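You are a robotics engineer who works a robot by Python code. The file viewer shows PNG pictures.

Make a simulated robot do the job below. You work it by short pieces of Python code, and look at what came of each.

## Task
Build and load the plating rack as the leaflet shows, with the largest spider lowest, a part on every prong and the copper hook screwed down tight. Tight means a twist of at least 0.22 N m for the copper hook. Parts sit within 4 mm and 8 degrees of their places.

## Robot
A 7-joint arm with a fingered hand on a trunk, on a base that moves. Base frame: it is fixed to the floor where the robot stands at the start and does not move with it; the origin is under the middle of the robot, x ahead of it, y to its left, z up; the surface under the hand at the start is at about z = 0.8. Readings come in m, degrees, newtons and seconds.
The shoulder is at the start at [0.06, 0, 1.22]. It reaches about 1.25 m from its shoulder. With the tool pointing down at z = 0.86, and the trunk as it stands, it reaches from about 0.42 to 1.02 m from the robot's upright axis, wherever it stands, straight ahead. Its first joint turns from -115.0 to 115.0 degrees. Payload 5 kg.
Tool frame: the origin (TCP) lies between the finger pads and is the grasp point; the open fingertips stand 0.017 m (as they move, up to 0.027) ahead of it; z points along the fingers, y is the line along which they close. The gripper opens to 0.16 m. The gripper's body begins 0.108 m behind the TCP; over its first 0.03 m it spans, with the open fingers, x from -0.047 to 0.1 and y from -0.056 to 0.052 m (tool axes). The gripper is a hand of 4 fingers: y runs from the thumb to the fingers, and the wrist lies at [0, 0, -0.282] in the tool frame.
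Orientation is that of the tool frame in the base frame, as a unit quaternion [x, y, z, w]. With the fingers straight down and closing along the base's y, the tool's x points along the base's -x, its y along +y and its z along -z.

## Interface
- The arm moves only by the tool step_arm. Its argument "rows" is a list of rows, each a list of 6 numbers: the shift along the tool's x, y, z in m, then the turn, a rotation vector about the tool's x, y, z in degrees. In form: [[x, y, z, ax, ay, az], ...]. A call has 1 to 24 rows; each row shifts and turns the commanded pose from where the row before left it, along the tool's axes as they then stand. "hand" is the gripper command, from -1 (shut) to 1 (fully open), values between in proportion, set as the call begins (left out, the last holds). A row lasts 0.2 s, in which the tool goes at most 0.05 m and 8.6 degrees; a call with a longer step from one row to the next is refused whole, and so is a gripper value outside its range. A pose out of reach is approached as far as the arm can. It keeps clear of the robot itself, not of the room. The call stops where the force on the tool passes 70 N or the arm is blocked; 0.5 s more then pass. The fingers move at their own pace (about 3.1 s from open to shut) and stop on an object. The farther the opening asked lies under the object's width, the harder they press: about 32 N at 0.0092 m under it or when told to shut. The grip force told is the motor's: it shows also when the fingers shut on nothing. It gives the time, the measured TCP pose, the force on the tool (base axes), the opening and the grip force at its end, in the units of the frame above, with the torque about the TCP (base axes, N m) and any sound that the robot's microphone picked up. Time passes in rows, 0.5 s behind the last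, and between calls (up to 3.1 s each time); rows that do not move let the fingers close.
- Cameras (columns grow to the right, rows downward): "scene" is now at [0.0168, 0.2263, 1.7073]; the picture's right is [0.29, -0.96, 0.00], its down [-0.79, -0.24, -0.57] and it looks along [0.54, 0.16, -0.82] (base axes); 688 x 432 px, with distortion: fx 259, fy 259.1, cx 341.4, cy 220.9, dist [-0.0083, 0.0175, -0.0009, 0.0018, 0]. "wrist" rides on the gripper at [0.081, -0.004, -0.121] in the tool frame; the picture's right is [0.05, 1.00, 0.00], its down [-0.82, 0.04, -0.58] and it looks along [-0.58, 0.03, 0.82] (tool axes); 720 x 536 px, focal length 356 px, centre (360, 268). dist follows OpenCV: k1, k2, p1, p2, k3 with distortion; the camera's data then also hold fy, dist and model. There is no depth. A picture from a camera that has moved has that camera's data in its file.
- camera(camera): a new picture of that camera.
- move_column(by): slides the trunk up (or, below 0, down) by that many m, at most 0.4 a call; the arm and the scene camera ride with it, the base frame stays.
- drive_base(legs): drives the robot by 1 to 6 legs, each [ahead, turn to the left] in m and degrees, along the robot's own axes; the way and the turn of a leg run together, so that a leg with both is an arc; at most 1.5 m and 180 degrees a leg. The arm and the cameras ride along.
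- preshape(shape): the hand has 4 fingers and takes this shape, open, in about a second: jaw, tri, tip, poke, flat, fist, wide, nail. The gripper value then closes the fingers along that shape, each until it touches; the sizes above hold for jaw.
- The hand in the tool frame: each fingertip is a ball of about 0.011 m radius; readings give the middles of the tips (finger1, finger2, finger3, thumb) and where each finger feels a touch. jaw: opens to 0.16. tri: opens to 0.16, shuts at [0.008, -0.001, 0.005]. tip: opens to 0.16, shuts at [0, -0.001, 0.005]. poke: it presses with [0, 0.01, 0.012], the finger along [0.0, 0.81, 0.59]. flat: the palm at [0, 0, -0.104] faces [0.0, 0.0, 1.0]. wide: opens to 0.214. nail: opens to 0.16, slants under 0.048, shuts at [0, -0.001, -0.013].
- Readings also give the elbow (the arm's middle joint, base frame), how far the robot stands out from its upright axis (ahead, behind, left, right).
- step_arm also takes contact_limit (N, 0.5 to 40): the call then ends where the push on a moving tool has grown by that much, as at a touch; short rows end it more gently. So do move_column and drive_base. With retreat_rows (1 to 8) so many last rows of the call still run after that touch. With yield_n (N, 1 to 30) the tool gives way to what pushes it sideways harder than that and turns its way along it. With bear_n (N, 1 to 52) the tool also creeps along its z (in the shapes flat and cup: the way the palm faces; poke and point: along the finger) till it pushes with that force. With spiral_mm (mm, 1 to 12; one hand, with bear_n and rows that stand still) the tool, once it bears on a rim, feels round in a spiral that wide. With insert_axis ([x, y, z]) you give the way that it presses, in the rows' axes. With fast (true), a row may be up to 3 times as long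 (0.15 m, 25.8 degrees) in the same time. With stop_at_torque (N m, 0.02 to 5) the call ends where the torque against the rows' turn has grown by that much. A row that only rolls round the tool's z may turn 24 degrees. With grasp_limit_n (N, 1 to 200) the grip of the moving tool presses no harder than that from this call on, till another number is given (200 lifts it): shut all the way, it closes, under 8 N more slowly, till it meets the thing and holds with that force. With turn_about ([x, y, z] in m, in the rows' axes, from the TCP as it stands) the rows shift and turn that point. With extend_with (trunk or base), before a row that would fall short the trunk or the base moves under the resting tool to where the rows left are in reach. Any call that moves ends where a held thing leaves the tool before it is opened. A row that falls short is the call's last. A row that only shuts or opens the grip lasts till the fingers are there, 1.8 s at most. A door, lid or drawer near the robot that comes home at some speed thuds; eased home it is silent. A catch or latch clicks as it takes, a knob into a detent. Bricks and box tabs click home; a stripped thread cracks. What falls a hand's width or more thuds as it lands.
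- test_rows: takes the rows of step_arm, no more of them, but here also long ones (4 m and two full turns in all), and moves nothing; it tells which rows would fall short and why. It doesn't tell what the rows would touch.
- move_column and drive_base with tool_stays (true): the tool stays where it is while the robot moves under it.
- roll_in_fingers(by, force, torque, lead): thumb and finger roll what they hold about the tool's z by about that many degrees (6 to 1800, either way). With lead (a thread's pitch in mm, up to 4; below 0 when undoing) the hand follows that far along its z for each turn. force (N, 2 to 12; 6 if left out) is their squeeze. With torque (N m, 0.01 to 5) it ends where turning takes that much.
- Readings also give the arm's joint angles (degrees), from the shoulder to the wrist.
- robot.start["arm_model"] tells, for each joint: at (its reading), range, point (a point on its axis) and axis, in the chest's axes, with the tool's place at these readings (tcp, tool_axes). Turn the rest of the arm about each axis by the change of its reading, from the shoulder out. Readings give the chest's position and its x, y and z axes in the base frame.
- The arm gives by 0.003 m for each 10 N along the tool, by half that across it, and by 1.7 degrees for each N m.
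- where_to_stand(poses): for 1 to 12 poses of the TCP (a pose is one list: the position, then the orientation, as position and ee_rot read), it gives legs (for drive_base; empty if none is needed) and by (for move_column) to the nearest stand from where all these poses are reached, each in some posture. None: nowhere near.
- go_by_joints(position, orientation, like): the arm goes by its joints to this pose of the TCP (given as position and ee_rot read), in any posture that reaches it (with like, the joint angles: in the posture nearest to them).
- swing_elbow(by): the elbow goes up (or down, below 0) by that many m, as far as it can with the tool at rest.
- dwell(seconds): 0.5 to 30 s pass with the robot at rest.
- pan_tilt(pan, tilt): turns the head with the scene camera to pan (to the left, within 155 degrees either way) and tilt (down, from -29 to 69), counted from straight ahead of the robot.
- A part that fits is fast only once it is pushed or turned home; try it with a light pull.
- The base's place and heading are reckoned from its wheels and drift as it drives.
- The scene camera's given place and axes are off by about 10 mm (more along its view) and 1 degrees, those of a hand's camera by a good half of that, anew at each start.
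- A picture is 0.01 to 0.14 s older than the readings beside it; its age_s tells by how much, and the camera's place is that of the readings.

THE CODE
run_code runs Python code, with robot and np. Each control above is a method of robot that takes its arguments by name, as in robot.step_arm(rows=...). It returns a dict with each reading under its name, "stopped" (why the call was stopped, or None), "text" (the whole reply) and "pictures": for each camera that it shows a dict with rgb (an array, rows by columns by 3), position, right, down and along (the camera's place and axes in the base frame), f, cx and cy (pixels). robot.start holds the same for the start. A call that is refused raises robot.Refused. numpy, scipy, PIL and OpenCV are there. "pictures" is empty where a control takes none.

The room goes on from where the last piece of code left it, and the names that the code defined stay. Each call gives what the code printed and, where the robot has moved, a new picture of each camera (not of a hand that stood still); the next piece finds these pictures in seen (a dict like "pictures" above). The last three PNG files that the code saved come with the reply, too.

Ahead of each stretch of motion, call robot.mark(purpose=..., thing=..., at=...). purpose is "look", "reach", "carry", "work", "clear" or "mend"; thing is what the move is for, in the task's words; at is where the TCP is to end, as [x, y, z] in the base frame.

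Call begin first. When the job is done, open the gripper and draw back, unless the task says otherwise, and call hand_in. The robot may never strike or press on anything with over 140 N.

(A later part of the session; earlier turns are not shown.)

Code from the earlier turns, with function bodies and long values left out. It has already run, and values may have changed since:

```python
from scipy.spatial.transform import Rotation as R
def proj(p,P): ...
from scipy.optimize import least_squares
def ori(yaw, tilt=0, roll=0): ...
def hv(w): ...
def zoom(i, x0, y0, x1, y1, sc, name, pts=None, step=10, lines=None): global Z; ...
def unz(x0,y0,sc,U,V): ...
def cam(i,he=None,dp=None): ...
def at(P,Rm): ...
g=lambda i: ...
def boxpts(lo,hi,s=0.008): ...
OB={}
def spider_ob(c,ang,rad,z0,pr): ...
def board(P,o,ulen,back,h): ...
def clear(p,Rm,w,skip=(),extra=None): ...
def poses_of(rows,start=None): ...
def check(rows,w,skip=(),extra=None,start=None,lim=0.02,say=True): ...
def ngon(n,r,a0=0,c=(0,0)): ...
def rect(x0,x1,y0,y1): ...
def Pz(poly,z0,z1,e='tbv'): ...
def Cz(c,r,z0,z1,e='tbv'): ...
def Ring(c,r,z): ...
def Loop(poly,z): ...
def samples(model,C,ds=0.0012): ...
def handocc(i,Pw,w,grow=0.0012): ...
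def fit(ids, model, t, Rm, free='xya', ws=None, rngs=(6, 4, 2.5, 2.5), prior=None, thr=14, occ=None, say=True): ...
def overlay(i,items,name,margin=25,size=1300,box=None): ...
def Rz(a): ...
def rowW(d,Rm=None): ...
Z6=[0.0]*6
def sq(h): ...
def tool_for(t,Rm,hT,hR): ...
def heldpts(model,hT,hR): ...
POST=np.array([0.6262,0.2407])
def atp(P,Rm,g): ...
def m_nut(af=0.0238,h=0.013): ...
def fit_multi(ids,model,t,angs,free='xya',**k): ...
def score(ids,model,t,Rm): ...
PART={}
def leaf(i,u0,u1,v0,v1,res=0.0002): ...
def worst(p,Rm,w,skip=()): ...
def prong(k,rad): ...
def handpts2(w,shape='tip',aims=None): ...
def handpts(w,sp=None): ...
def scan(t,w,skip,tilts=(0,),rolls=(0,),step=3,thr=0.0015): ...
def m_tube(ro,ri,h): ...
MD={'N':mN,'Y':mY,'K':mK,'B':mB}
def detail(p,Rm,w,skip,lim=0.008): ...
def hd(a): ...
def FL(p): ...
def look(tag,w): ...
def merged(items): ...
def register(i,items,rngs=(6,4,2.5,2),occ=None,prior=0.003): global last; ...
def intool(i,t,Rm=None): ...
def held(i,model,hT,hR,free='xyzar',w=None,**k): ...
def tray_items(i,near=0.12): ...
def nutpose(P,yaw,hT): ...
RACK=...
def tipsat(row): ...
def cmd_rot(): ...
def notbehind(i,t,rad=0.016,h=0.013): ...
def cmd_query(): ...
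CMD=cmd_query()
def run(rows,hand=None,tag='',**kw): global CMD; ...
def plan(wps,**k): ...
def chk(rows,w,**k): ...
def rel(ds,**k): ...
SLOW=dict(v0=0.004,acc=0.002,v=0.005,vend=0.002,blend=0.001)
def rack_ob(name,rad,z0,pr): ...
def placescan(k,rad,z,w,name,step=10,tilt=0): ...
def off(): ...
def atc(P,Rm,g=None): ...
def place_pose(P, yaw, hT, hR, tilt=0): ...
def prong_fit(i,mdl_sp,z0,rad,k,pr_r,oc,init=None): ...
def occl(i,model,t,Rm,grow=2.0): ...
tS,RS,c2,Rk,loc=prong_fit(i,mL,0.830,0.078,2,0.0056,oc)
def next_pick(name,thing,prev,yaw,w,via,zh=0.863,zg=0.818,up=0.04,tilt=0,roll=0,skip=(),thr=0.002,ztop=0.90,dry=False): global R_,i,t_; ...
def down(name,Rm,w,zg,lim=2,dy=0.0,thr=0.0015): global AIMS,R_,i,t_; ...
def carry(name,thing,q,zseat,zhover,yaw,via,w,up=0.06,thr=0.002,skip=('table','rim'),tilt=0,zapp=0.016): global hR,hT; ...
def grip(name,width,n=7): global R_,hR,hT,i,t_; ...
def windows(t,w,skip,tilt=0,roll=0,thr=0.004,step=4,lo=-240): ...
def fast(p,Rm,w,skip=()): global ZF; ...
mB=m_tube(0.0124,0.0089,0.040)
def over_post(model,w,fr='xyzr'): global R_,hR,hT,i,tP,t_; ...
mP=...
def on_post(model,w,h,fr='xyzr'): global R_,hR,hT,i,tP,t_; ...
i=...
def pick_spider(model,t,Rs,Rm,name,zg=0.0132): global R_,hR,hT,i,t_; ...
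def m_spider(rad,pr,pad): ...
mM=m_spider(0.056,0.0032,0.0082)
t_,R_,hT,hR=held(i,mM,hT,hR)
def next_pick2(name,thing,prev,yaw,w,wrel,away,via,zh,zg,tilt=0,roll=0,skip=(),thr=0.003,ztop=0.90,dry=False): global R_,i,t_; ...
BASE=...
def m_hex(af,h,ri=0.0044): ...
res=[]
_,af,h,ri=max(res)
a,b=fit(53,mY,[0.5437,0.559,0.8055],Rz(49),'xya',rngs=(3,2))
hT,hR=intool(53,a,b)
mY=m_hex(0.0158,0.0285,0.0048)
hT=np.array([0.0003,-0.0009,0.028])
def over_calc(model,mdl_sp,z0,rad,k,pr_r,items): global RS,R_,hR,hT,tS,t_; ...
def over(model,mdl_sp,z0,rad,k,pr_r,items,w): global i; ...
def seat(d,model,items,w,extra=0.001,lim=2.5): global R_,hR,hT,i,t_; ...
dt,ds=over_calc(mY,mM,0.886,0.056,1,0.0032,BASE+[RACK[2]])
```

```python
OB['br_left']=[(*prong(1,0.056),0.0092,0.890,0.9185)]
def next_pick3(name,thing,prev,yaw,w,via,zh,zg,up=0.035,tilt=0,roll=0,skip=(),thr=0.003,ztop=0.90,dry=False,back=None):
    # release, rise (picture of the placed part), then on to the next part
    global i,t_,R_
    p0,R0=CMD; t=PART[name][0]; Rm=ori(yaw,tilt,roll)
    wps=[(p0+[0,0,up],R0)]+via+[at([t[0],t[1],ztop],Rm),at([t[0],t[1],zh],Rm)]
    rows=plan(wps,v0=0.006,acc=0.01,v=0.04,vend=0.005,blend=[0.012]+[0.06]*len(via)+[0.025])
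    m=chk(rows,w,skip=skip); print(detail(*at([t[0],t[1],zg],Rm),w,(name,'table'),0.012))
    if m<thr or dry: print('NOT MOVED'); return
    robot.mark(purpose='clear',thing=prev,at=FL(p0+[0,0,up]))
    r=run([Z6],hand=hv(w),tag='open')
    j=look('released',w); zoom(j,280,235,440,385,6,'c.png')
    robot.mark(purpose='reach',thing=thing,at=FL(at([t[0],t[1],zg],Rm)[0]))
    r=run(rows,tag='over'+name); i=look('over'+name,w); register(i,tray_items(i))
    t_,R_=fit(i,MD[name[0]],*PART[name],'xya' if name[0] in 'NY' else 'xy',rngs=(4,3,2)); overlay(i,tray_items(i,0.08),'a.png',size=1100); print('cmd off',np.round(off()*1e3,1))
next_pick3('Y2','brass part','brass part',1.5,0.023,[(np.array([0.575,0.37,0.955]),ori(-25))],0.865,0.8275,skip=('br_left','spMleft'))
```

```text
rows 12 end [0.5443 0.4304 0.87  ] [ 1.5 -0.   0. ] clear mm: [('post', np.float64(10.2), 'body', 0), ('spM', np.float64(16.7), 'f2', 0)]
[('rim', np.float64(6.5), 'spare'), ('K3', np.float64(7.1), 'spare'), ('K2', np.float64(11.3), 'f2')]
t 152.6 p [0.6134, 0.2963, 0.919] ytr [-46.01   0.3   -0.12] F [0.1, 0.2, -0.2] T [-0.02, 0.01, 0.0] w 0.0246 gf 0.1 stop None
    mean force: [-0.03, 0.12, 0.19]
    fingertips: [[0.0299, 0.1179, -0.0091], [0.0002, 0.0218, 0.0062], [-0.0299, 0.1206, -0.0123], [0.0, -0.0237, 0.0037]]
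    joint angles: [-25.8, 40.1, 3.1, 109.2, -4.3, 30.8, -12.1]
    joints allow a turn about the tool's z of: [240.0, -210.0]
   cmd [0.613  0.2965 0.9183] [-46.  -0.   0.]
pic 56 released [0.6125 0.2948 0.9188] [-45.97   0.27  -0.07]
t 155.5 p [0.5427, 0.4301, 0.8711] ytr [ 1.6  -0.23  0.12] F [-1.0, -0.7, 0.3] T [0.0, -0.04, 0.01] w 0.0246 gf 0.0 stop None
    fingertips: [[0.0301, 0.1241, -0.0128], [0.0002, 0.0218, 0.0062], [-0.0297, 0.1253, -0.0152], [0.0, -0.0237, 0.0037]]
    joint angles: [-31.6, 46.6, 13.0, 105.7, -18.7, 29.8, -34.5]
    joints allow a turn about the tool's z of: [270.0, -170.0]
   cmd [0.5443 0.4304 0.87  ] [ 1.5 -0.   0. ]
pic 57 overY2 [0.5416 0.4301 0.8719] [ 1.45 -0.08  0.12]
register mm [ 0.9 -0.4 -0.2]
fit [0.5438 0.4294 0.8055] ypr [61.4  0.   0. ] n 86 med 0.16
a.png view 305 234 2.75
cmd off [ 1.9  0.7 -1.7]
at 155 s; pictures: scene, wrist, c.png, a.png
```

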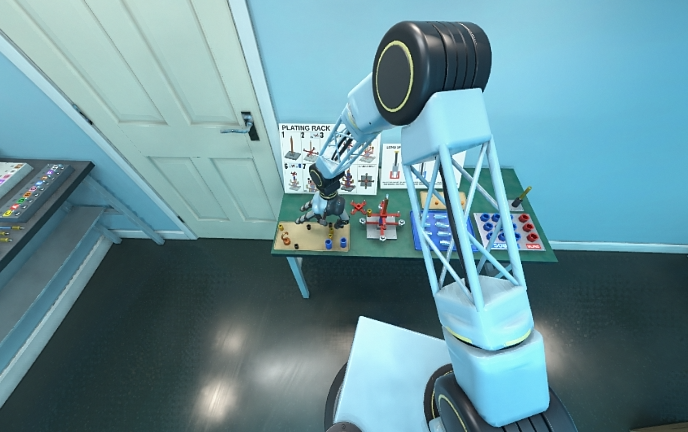

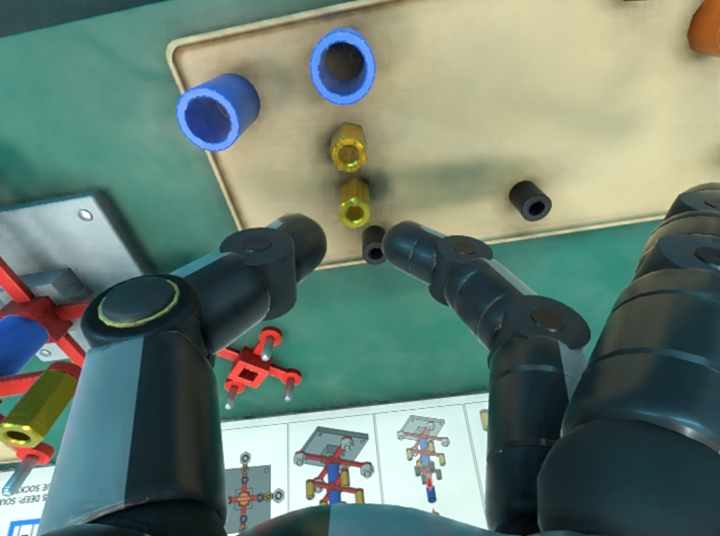

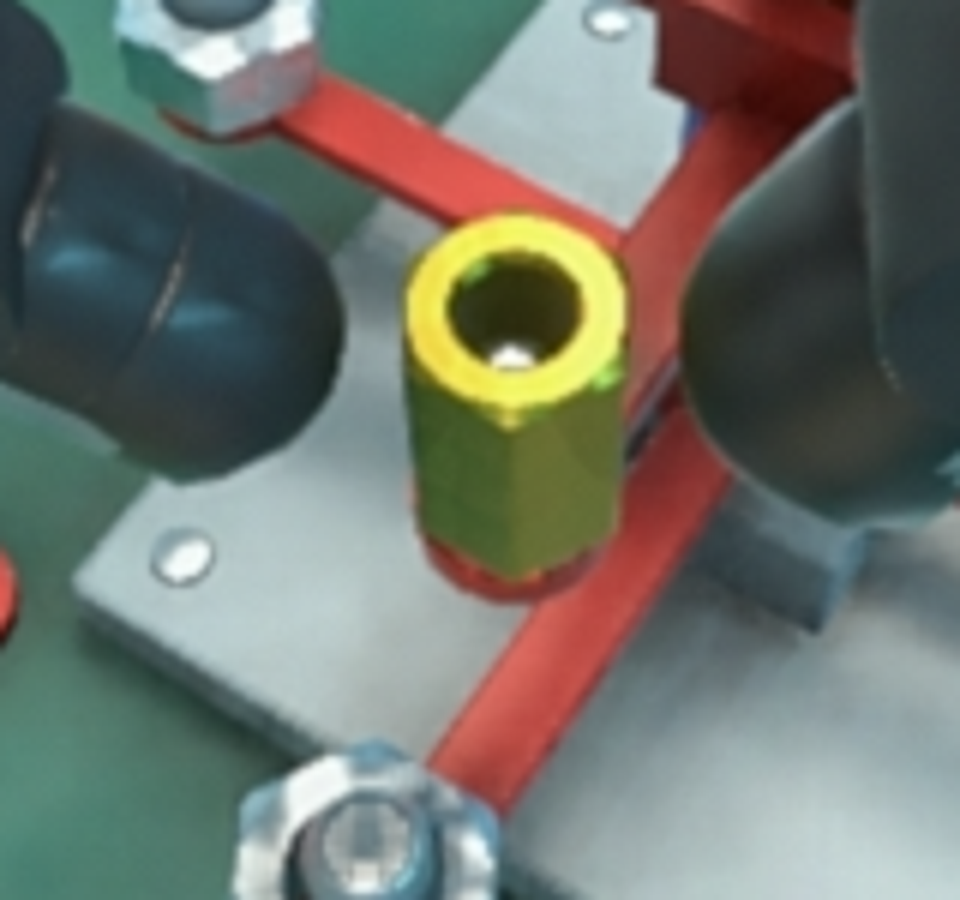

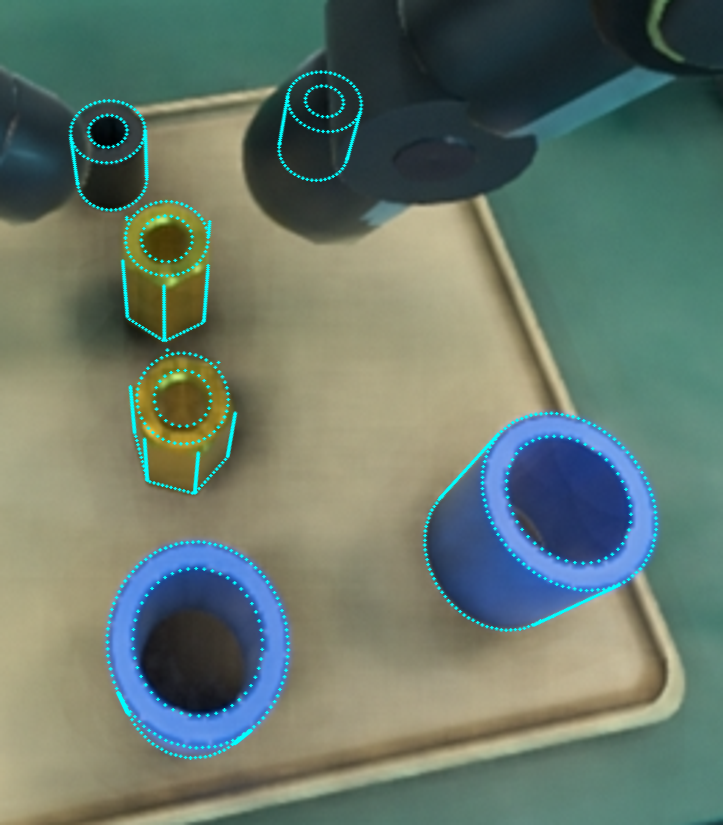

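```python
def fix_hT(): 
    global hT
    print('hT picture',np.round(hT*1e3,1),'floor by command',round((CMD[0][2]-0.8055)*1e3,1))
if down('Y2',ori(1.4),0.0246,0.8275) and grip('Y2',0.0158):
    fix_hT()
    if carry('Y2','brass part',prong(0,0.056),0.890,0.921,20,[([0.64,0.385,0.965],14)],0.0158,up=0.05,zapp=0.02):
        dt,ds=over(mY,mM,0.886,0.056,0,0.0032,BASE+[RACK[2]],0.0158)
```

```text
rows 9 end [0.5456 0.4311 0.8308] [ 1.4 -0.   0. ] clear mm: [('K2', np.float64(10.5), 'f2', 8), ('Y3', np.float64(15.2), 'th', 6), ('K1', np.float64(16.9), 'th', 8)]
t 157.6 p [0.545, 0.4314, 0.8324] ytr [ 1.6  -0.23  0.12] F [-0.2, -0.2, 0.4] T [0.0, -0.02, 0.02] w 0.0246 gf 0.1 stop None
    fingertips: [[0.0301, 0.1241, -0.0128], [0.0002, 0.0218, 0.0062], [-0.0297, 0.1253, -0.0152], [0.0, -0.0237, 0.0037]]
    joint angles: [-32.5, 50.4, 11.7, 104.4, -19.6, 27.1, -33.9]
    joints allow a turn about the tool's z of: [270.0, -170.0]
   cmd [0.5456 0.4311 0.8308] [ 1.4 -0.   0. ]
pic 58 downY2 [0.5461 0.4305 0.8323] [ 1.46 -0.07  0.21]
register mm [-0.7  0.5  0.5]
fit [0.5439 0.4294 0.8055] ypr [58.5  0.   0. ] n 119 med 0.21
grip point in tool [ 1.6 -1.6  5.4]
a.png view 287 209 5.299
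t 158.9 p [0.545, 0.4314, 0.8325] ytr [ 1.6  -0.23  0.12] F [-0.4, -0.4, -0.7] T [0.01, -0.01, -0.03] w 0.0145 gf 7.2 stop None
    mean force: [-0.24, -0.13, 0.29]
    fingertips: [[0.0298, 0.1127, -0.0054], [0.0002, 0.0167, 0.0055], [-0.0297, 0.1174, -0.0092], [0.0006, -0.0177, 0.0043]]
    touch: [-, [0.0003, 0.008, 0.0045], -, [0.0, -0.0077, 0.0039]]
    joint angles: [-32.5, 50.4, 11.7, 104.4, -19.6, 27.1, -33.9]
    joints allow a turn about the tool's z of: [270.0, -170.0]
   cmd [0.5456 0.4311 0.8308] [ 1.4 -0.   0. ]
pic 59 gripY2 [0.5461 0.4306 0.8323] [ 1.47 -0.06  0.22]
fit [0.5441 0.431  0.8055] ypr [62.1  0.   0. ] n 116 med 0.39
in tool [ 1.4 -0.1 27.4]
c.png view 284 208 3.261
hT picture [ 1.4 -0.1 27.4] floor by command 25.3
rows 13 end [0.6818 0.2548 0.9484] [20. -0.  0.] clear mm: [('K3', np.float64(5.6), 'spare', 0), ('K2', np.float64(9.3), 'f2', 0), ('spMfar', np.float64(12.2), 'held', 12), ('Y3', np.float64(12.8), 'held', 0), ('K1', np.float64(18.4), 'th', 0)]
at seat [('spMfar', np.float64(6.8), 'f2'), ('post', np.float64(7.9), 'body')]
t 162.0 p [0.6802, 0.2553, 0.9504] ytr [20.15  0.09 -0.13] F [-0.2, 0.5, -0.8] T [-0.02, 0.01, 0.01] w 0.0145 gf 6.9 stop None
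    fingertips: [[0.0302, 0.0952, 0.0039], [0.0002, 0.0167, 0.0055], [-0.0305, 0.0944, 0.0037], [0.0006, -0.0177, 0.0043]]
    touch: [-, [0.0002, 0.0077, 0.0053], -, [-0.0006, -0.0083, 0.0041]]
    joint angles: [-6.6, 42.4, 21.2, 102.3, -22.7, 39.5, -69.6]
    joints allow a turn about the tool's z of: [310.0, -130.0]
   cmd [0.6818 0.2548 0.9484] [20. -0.  0.]
pic 60 over [0.6804 0.2554 0.951 ] [20.1   0.11 -0.07]
in tool [ 1.  -0.5 27.4] change mm [-0.3 -0.4  0. ] deg [ 1.4 -0.6 -3.5]
register mm [-0.3  0.2 -1.7]
fit [0.6794 0.2547 0.922 ] ypr [84.1  1.  -1.4] n 110 med 0.16
in tool [ 1.  -0.6 27.4] change mm [-0. -0.  0.] deg [ 0.1 -0.1  0.2]
fit [0.6262 0.2404 0.8871] ypr [13.9 -0.8 -3.2] n 278 med 0.38
fit [0.6806 0.2539 0.8879] ypr [13.9 -0.8 -3.2] n 86 med 0.49
local shift mm [ 0.1 -0.   0. ]
top mm [ 0.5  0.4 -9.7] seat mm [  1.1  -0.6 -30.1] cmd off [ 1.7 -0.8 -1. ]
a.png view 329 253 5.222
at 162 s; pictures: scene, wrist, c.png, a.png
```

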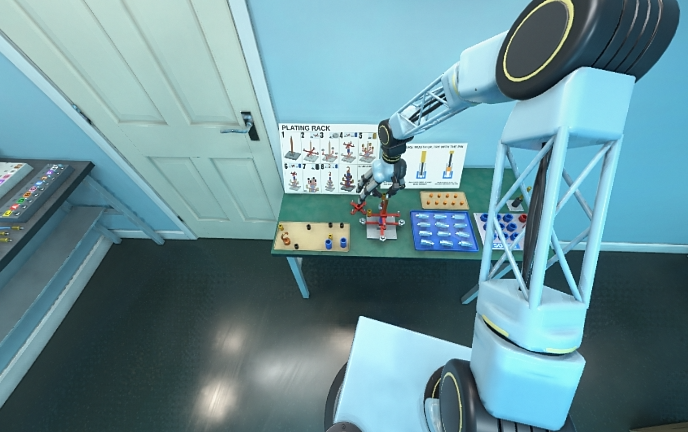

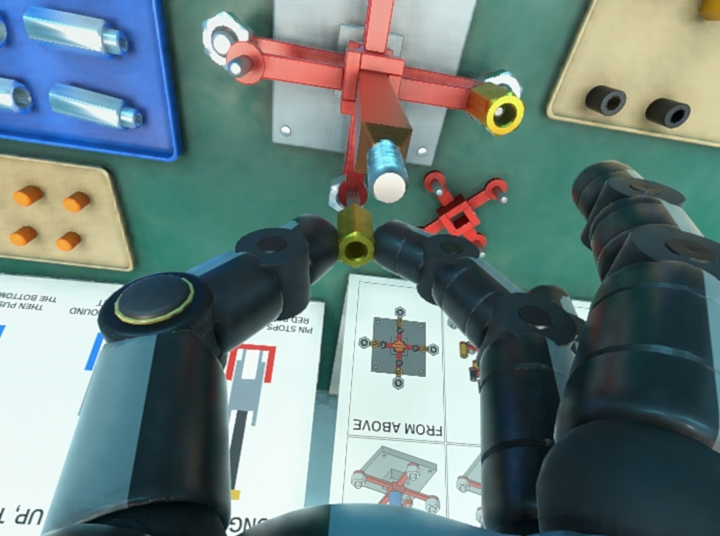

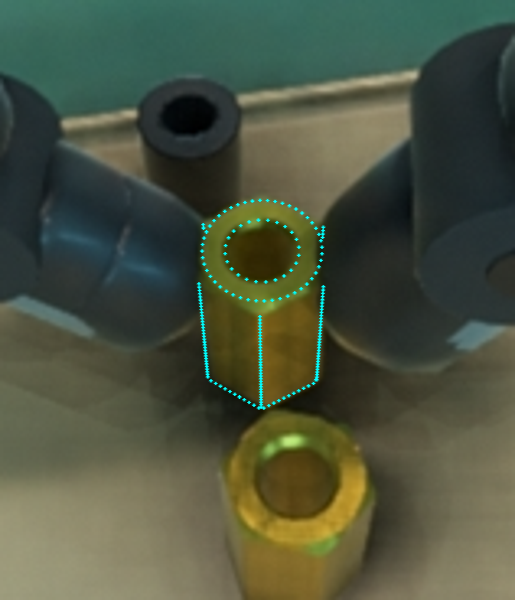

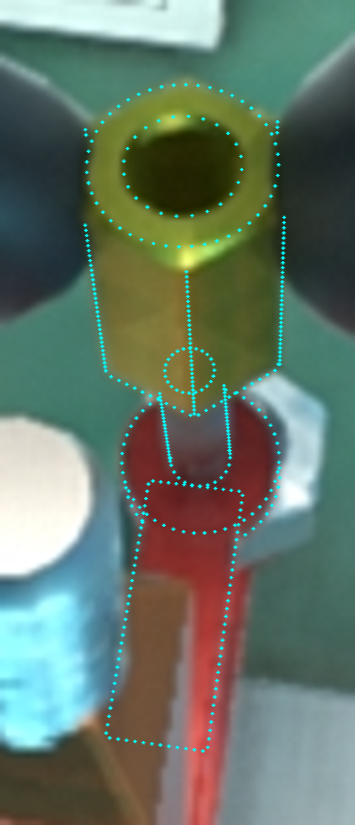

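```python
def seat2(dt,ds,model,items,w,extra=0.001,lim=2.5):
    global i
    r=run(rel([[dt[0],dt[1],-0.001],[dt[0],dt[1],dt[2]-0.003],[(dt[0]+ds[0])/2,(dt[1]+ds[1])/2,ds[2]-extra]],**SLOW),contact_limit=lim,tag='seat')
    i=look('seat',w); zoom(i,280,235,440,385,6,'b.png'); return r
r=seat2(dt,ds,mY,BASE+[RACK[2]],0.0158)
```

```text
t 164.0 p [0.6832, 0.2553, 0.9184] ytr [ 2.015e+01 -2.000e-02 -1.100e-01] F [0.1, -0.4, 0.1] T [-0.02, -0.03, -0.02] w 0.0145 gf 7.4 stop None
    fingertips: [[0.0302, 0.0952, 0.0039], [0.0002, 0.0167, 0.0055], [-0.0305, 0.0944, 0.0037], [0.0006, -0.0177, 0.0043]]
    touch: [-, [0.0, 0.0076, 0.0051], -, [0.0001, -0.0077, 0.0039]]
    joint angles: [-7.8, 45.0, 19.5, 101.9, -23.2, 37.0, -69.3]
    joints allow a turn about the tool's z of: [310.0, -130.0]
   cmd [0.6826 0.2547 0.9172] [20. -0.  0.]
pic 61 seat [0.6829 0.2543 0.9194] [ 2.001e+01  1.000e-02 -1.900e-01]
at 164 s; pictures: scene, wrist, b.png
```

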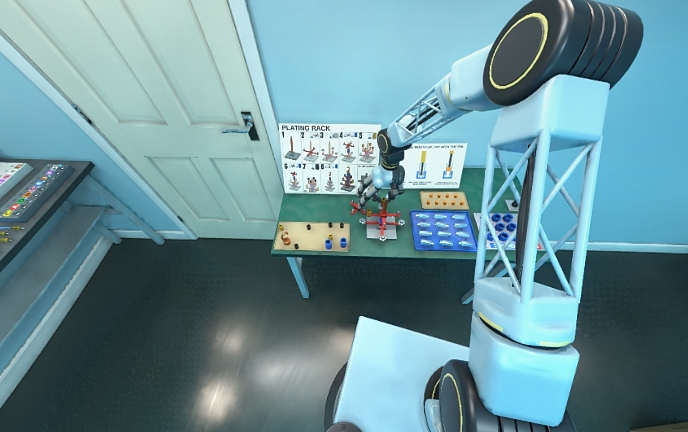

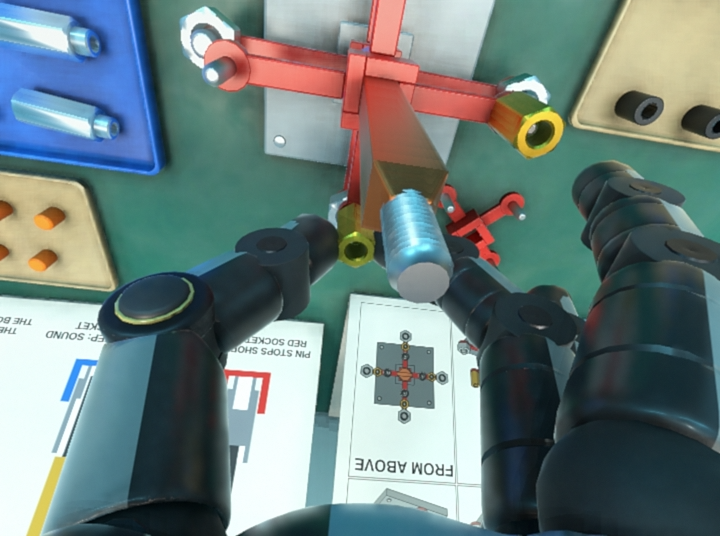

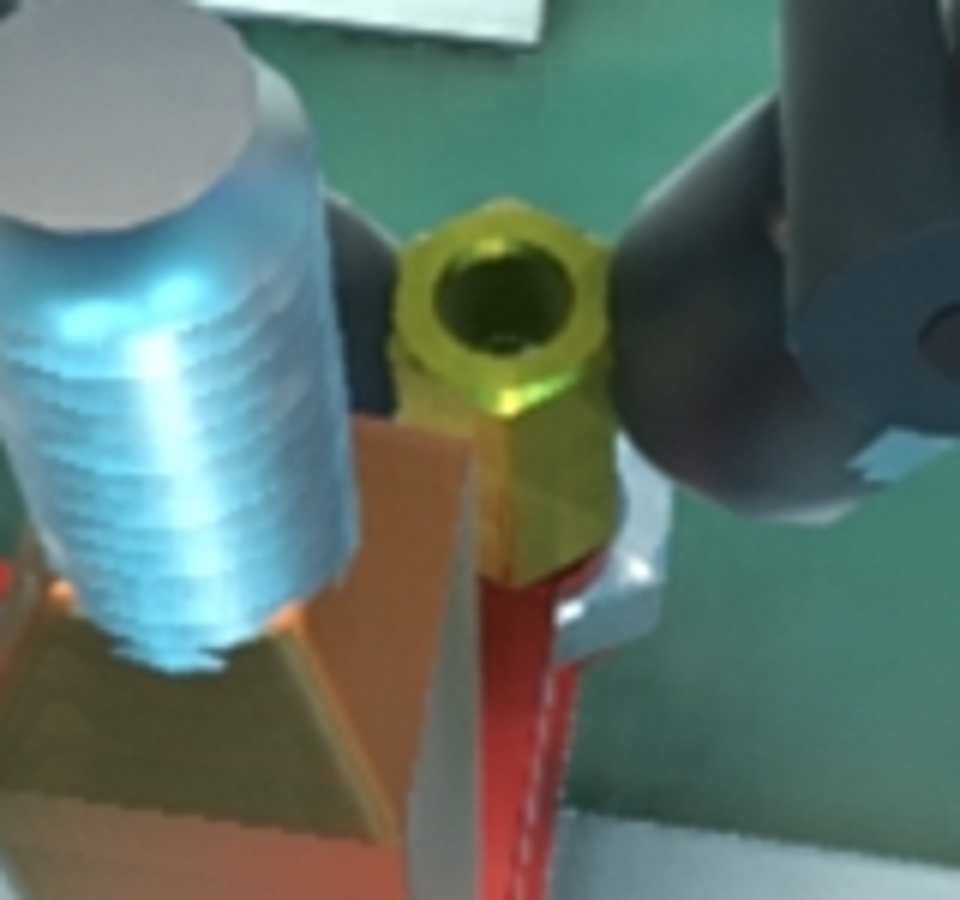

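```python
OB['br_far']=[(*prong(0,0.056),0.0092,0.890,0.9185)]
next_pick3('Y3','brass part','brass part',20,0.023,[(np.array([0.645,0.37,0.955]),ori(20))],0.867,0.8275,skip=('br_far','spMfar'))
```

```text
rows 12 end [0.5143 0.4258 0.872 ] [20. -0.  0.] clear mm: [('post', np.float64(9.9), 'body', 0), ('spM', np.float64(15.1), 'f2', 0), ('br_left', np.float64(17.7), 'spare', 0)]
[('K3', np.float64(8.5), 'spare'), ('K4', np.float64(8.6), 'spare'), ('B3', np.float64(10.6), 'th'), ('rim', np.float64(10.7), 'spare')]
t 165.5 p [0.6833, 0.2555, 0.9182] ytr [20.15  0.09 -0.13] F [-0.7, -0.5, -0.7] T [0.02, -0.01, -0.02] w 0.0237 gf 0.1 stop None
    mean force: [-0.18, 0.05, 0.01]
    fingertips: [[0.0305, 0.12, -0.0105], [-0.0003, 0.0212, 0.0062], [-0.0295, 0.1202, -0.0112], [0.0002, -0.0245, 0.0044]]
    joint angles: [-7.8, 45.0, 19.5, 101.9, -23.2, 37.0, -69.3]
    joints allow a turn about the tool's z of: [310.0, -130.0]
   cmd [0.6826 0.2547 0.9172] [20. -0.  0.]
pic 62 released [0.6831 0.2546 0.9192] [20.    0.03 -0.17]
t 168.3 p [0.514, 0.4281, 0.8747] ytr [ 2.015e+01 -2.000e-02 -1.100e-01] F [0.0, -0.5, -0.2] T [0.0, -0.01, 0.0] w 0.0246 gf 0.0 stop None
    fingertips: [[0.0297, 0.1238, -0.0138], [0.0009, 0.021, 0.0073], [-0.0304, 0.1256, -0.0152], [0.0002, -0.0245, 0.0044]]
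    joint angles: [-30.4, 45.4, 16.4, 109.4, -25.0, 28.7, -45.8]
    joints allow a turn about the tool's z of: [290.0, -160.0]
   cmd [0.5143 0.4258 0.872 ] [20. -0.  0.]
pic 63 overY3 [0.5137 0.4258 0.8743] [ 2.012e+01  2.000e-02 -1.700e-01]
register mm [-0.2  0.9  0.1]
fit [0.5136 0.425  0.8055] ypr [22.9  0.   0. ] n 106 med 0.25
a.png view 290 209 3.261
cmd off [ 0.8 -0.9 -2.4]
at 168 s; pictures: scene, wrist, c.png, a.png
```

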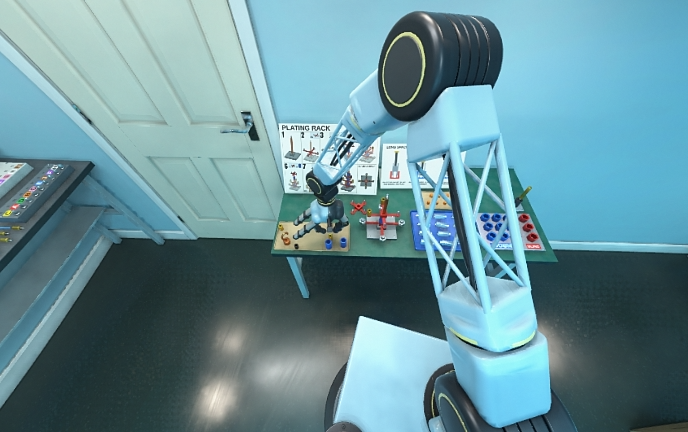

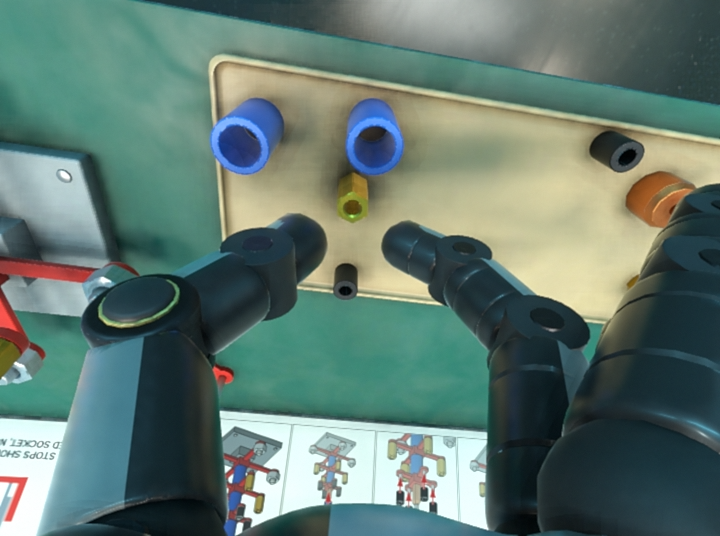

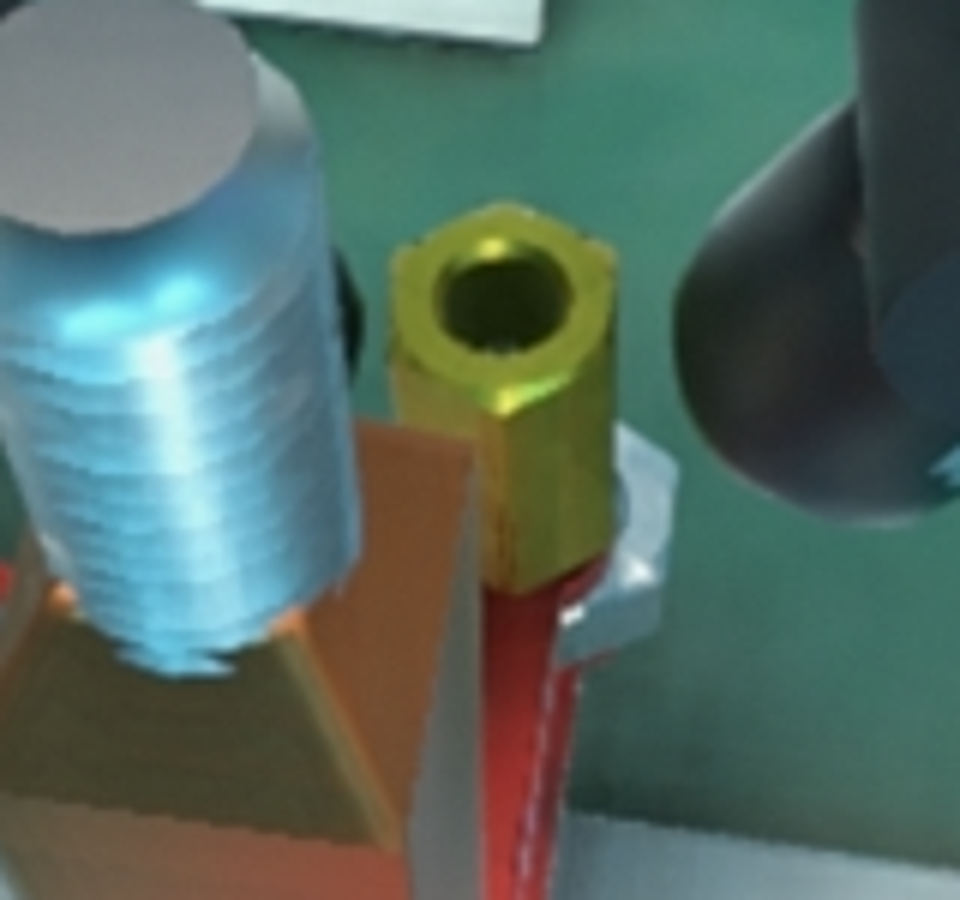

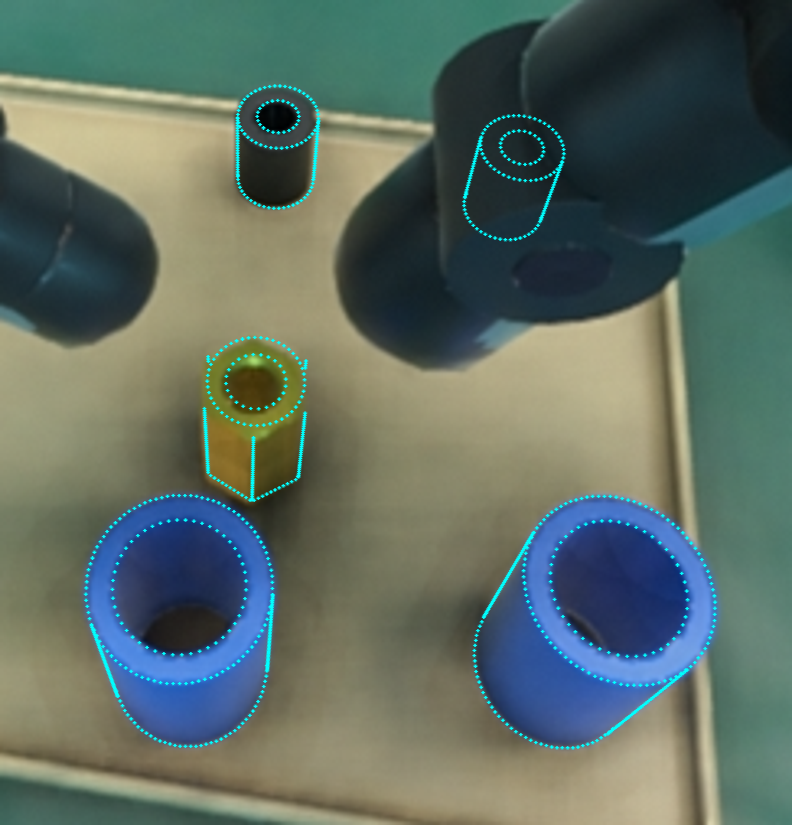

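```python
if down('Y3',ori(22),0.0246,0.8275) and grip('Y3',0.0158):
    fix_hT()
    if carry('Y3','brass part',prong(2,0.056),0.890,0.923,14,[([0.535,0.32,0.965],16)],0.0158,up=0.06,zapp=0.018):
        dt,ds=over(mY,mM,0.886,0.056,2,0.0032,BASE+[RACK[2]],0.0158)
```

```text
rows 10 end [0.5141 0.4251 0.8301] [22. -0.  0.] clear mm: [('K4', np.float64(8.2), 'spare', 9), ('B3', np.float64(10.3), 'th', 9), ('B2', np.float64(13.8), 'f2', 4)]
t 170.7 p [0.5152, 0.4251, 0.8312] ytr [ 2.201e+01 -2.000e-02 -1.100e-01] F [-0.5, -0.3, -0.1] T [0.0, 0.04, 0.0] w 0.0246 gf 0.1 stop None
    fingertips: [[0.0297, 0.1238, -0.0138], [0.0009, 0.021, 0.0073], [-0.0304, 0.1256, -0.0152], [0.0002, -0.0245, 0.0044]]
    joint angles: [-31.4, 49.4, 14.8, 108.6, -27.2, 25.5, -46.2]
    joints allow a turn about the tool's z of: [290.0, -160.0]
   cmd [0.5141 0.4251 0.8301] [22. -0.  0.]
pic 64 downY3 [0.5127 0.4249 0.8326] [22.27 -0.05 -0.15]
register mm [ 1.   0.7 -0.5]
fit [0.5137 0.425  0.8055] ypr [22.2  0.   0. ] n 113 med 0.27
grip point in tool [ 0.1 -0.5  4.6]
a.png view 285 205 5.299
t 172.4 p [0.5151, 0.4251, 0.8312] ytr [ 2.201e+01 -2.000e-02 -1.100e-01] F [-0.3, 0.9, -0.7] T [0.0, 0.01, 0.01] w 0.0132 gf 6.7 stop None
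    mean force: [0.12, -0.09, 0.27]
    fingertips: [[0.03, 0.108, -0.0019], [0.0003, 0.016, 0.006], [-0.0288, 0.1086, -0.0015], [0.0003, -0.0176, 0.004]]
    touch: [-, [-0.0004, 0.0081, 0.0055], -, [0.0007, -0.0083, 0.0041]]
    joint angles: [-31.4, 49.4, 14.8, 108.6, -27.2, 25.5, -46.1]
    joints allow a turn about the tool's z of: [290.0, -160.0]
   cmd [0.5141 0.4251 0.8301] [22. -0.  0.]
pic 65 gripY3 [0.5126 0.4249 0.8326] [22.27 -0.05 -0.15]
fit [0.5136 0.4255 0.8055] ypr [27.3  0.   0. ] n 89 med 0.35
in tool [-0.1  0.  26.6]
c.png view 285 205 3.261
hT picture [-0.1  0.  26.6] floor by command 24.6
rows 12 end [0.5718 0.2271 0.9496] [14. -0.  0.] clear mm: [('K4', np.float64(10.0), 'spare', 0), ('B3', np.float64(12.2), 'th', 0), ('K3', np.float64(12.3), 'spare', 0), ('B2', np.float64(12.6), 'f2', 0), ('spMnear', np.float64(14.0), 'held', 11)]
at seat [('spMnear', np.float64(6.6), 'f2'), ('post', np.float64(6.8), 'body')]
t 175.3 p [0.5705, 0.2266, 0.9495] ytr [1.414e+01 1.000e-02 1.100e-01] F [0.1, -0.3, -0.8] T [-0.01, 0.0, -0.01] w 0.0132 gf 7.0 stop None
    fingertips: [[0.0297, 0.0962, 0.0044], [0.0003, 0.016, 0.006], [-0.0293, 0.096, 0.0043], [0.0003, -0.0176, 0.004]]
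    touch: [-, [0.0, 0.0078, 0.0066], -, [0.0002, -0.0076, 0.0041]]
    joint angles: [-8.6, 33.7, 18.5, 119.6, -20.6, 29.6, -61.9]
    joints allow a turn about the tool's z of: [310.0, -150.0]
   cmd [0.5718 0.2271 0.9496] [14. -0.  0.]
pic 66 over [0.5706 0.2268 0.9492] [14.05 -0.09  0.06]
in tool [-0.7 -1.2 26.6] change mm [-0.6 -1.3 -0. ] deg [ 2.4 -0.8  4.8]
register mm [ 0.7  0.6 -1.4]
fit [0.5722 0.2264 0.9211] ypr [14.  -0.6 -2.5] n 87 med 0.13
in tool [-0.7 -1.2 26.6] change mm [-0. -0. -0.] deg [ 0.1 -0.1  0.5]
fit [0.6261 0.2395 0.8859] ypr [12.9  0.1 -1.6] n 83 med 0.15
fit [0.5719 0.2271 0.886 ] ypr [-1.671e+02 -1.000e-01  1.600e+00] n 60 med 0.28
local shift mm [0.3 0.1 0. ]
top mm [ -0.4   1.3 -10.6] seat mm [ -0.3   0.8 -31.1] cmd off [ 0.5 -0.3  1.9]
a.png view 329 249 6.762
at 175 s; pictures: scene, wrist, c.png, a.png
```

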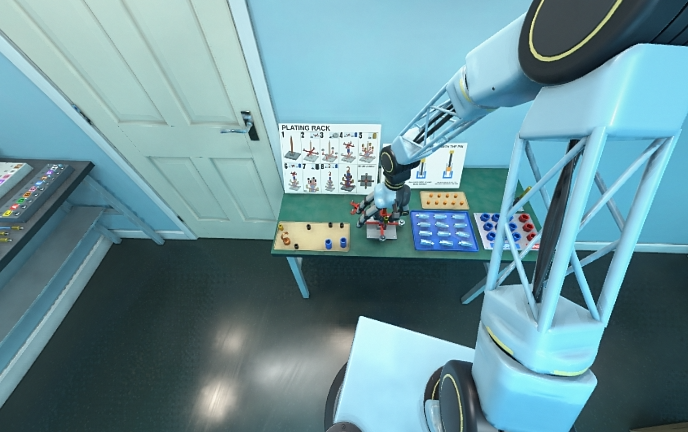

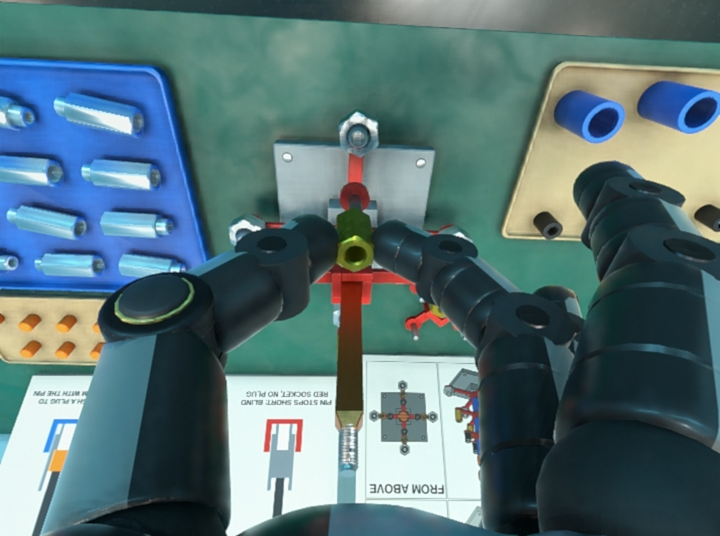

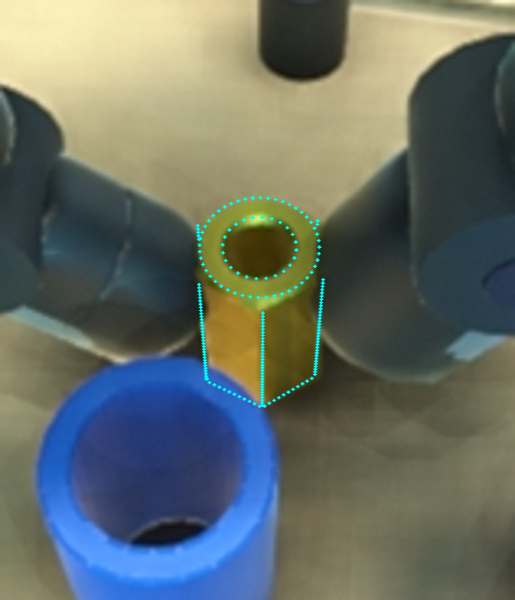

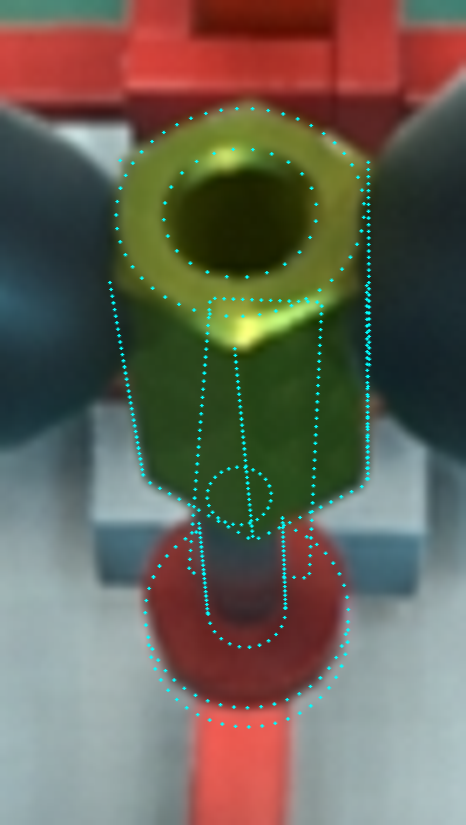

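```python
oc=occl(i,mY,t_,R_)
tS,RS,c2,Rk,loc=prong_fit(i,mM,0.887,0.056,2,0.0032,oc,init=R.from_euler('ZYX',[13.5,3,-2],degrees=True))
dt=c2+Rk.apply([0,0,0.0245])-t_; ds=c2+Rk.apply([0,0,0.004])-t_; print(np.round(dt*1e3,1),np.round(ds*1e3,1))
overlay(i,[(loc,c2,Rk),(mY,t_,R_)],'a.png',margin=15,size=1100); overlay(i,[(mM,tS,RS)],'b.png',size=1100)
```

```text
fit [0.626  0.2393 0.8868] ypr [13.1 -0.2 -2.7] n 82 med 0.18
fit [0.5718 0.2268 0.8867] ypr [-166.9    0.2    2.7] n 64 med 0.28
local shift mm [0.4 0.1 0. ]
[ -0.7   1.5 -10. ] [ -0.5   0.6 -30.5]
a.png view 329 249 6.818
b.png view 247 149 3.603
at 175 s; pictures: a.png, b.png
```

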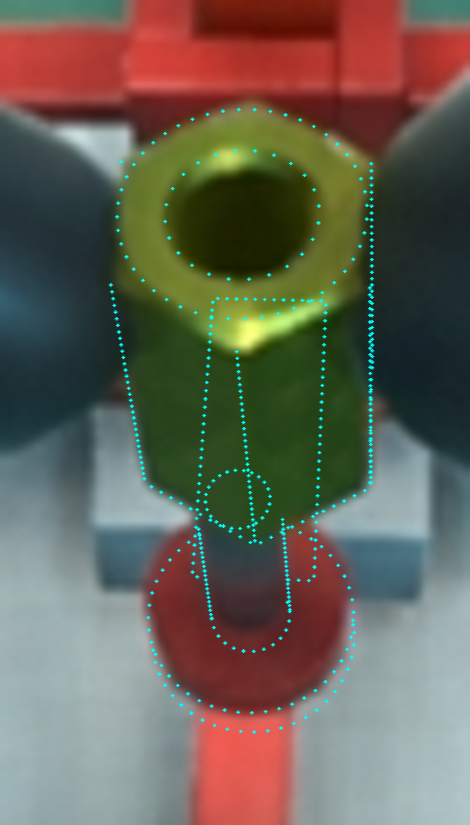

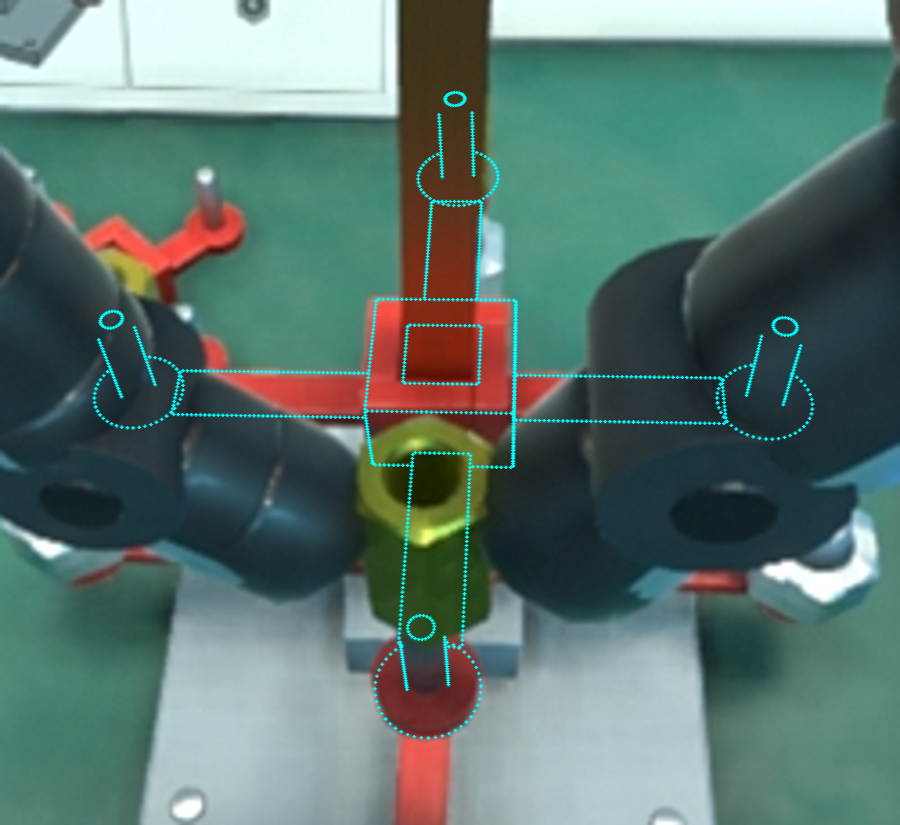

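```python
def manual_prong(i,z0,rad,k,pad,obs,view,roll0=0):
    # obs: near edge of the prong's foot, near bottom edge of the pad (zoomed px)
    c=cam(i)
    def P(x):
        Rk=Rz(x[0]+90*k)*R.from_euler('yx',[x[1],roll0],degrees=True)
        o=np.r_[POST,z0+0.0123*(abs(np.sin(np.radians(x[1])))+abs(np.sin(np.radians(roll0))))*0.8]; cc=o+Rk.apply([rad,0,0])
        u=c['position']-cc; u[2]=0; u/=np.linalg.norm(u); u=Rk.apply(Rz(-x[0]-90*k).apply(u))
        return cc,Rk,[cc+Rk.apply([0,0,0.004])+u*0.0032,cc+u*pad]
    s=least_squares(lambda x:np.concatenate([proj(c,p)[0]-unz(*view,*o) for p,o in zip(P(x)[2],obs)]),[14.0,-1.0])
    cc,Rk,_=P(s.x); print(s.x,np.round(s.fun,1)); return cc,Rk
c2,Rk=manual_prong(i,0.886,0.056,2,0.0082,[(247,624),(246,712)],(329,249,6.818),roll0=2.0)
dt=c2+Rk.apply([0,0,0.0245])-t_; ds=c2+Rk.apply([0,0,0.004])-t_; print(np.round(dt*1e3,1),np.round(ds*1e3,1))
overlay(i,[(loc,c2,Rk)],'a.png',margin=15,size=900)
```

```text
[14.0180349  -3.20344663] [ 0.2 -0.5 -0.2  0.6]
[ 0.8  2.  -6.7] [ -0.1   1.  -27.1]
a.png view 334 275 7.337
at 175 s; pictures: a.png
```

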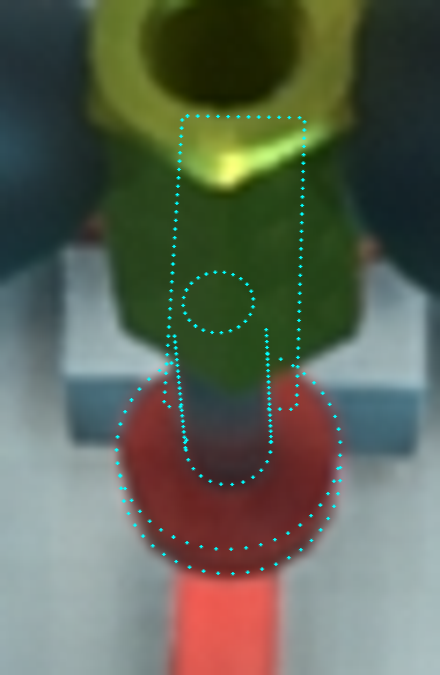

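```python
r=seat2(dt,ds,mY,None,0.0158,extra=0.0025)
```

```text
t 177.2 p [0.5712, 0.2275, 0.9199] ytr [1.414e+01 1.000e-02 1.100e-01] F [-0.2, 1.2, 0.3] T [-0.01, 0.07, 0.03] w 0.0132 gf 7.1 stop None
    fingertips: [[0.0297, 0.0962, 0.0044], [0.0003, 0.016, 0.006], [-0.0293, 0.096, 0.0043], [0.0003, -0.0176, 0.004]]
    touch: [-, [0.0006, 0.0081, 0.0052], -, [-0.0002, -0.0081, 0.0038]]
    joint angles: [-10.2, 36.8, 16.7, 119.3, -22.3, 26.7, -60.4]
    joints allow a turn about the tool's z of: [310.0, -150.0]
   cmd [0.5722 0.2286 0.9199] [14. -0.  0.]
pic 67 seat [0.5713 0.2291 0.9202] [14.15  0.14 -0.02]
at 177 s; pictures: scene, wrist, b.png
```

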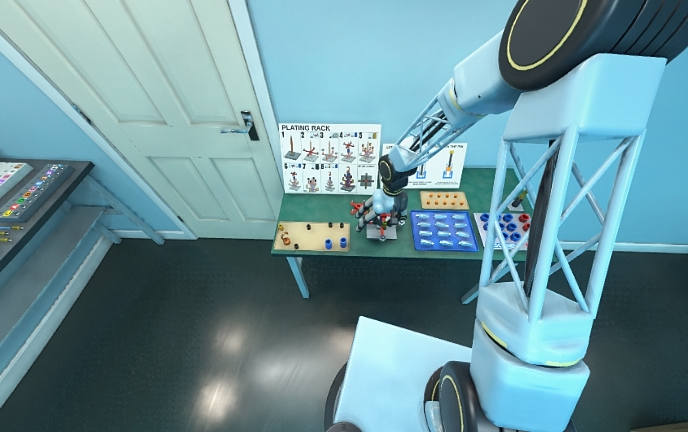

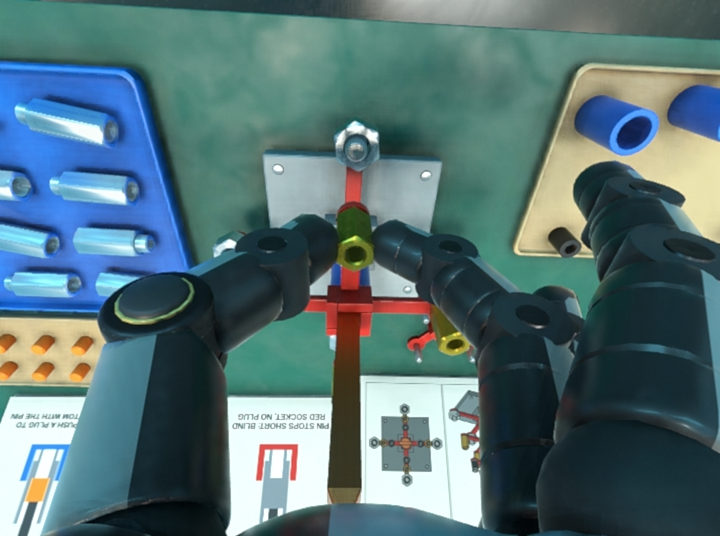

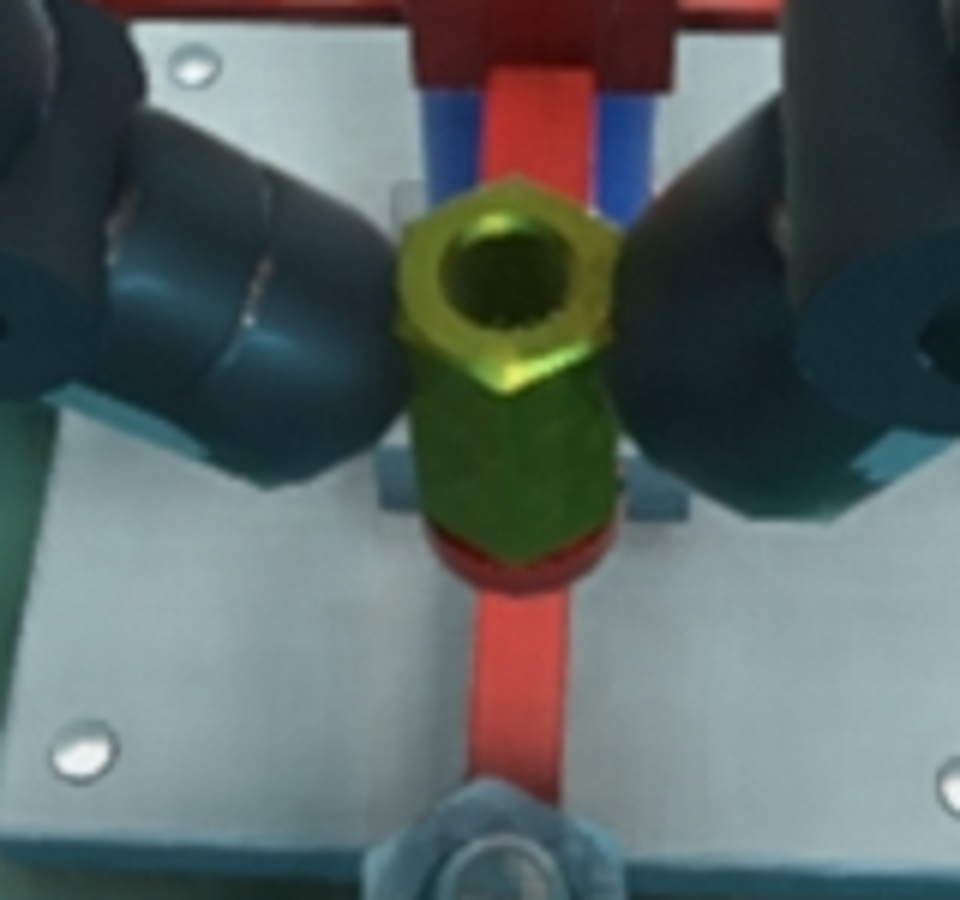

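```python
import inspect
i=look('cur',0.016)
from PIL import Image
Image.fromarray(robot.camera(camera='scene')['pictures']['scene']['rgb']).resize((1376,864)).save('s.png')
Image.fromarray(robot.camera(camera='wrist')['pictures']['wrist']['rgb']).resize((1080,804)).save('w.png')
```

```text
pic 68 cur [0.5713 0.2291 0.9202] [14.15  0.14 -0.02]
at 177 s; pictures: s.png, w.png
```

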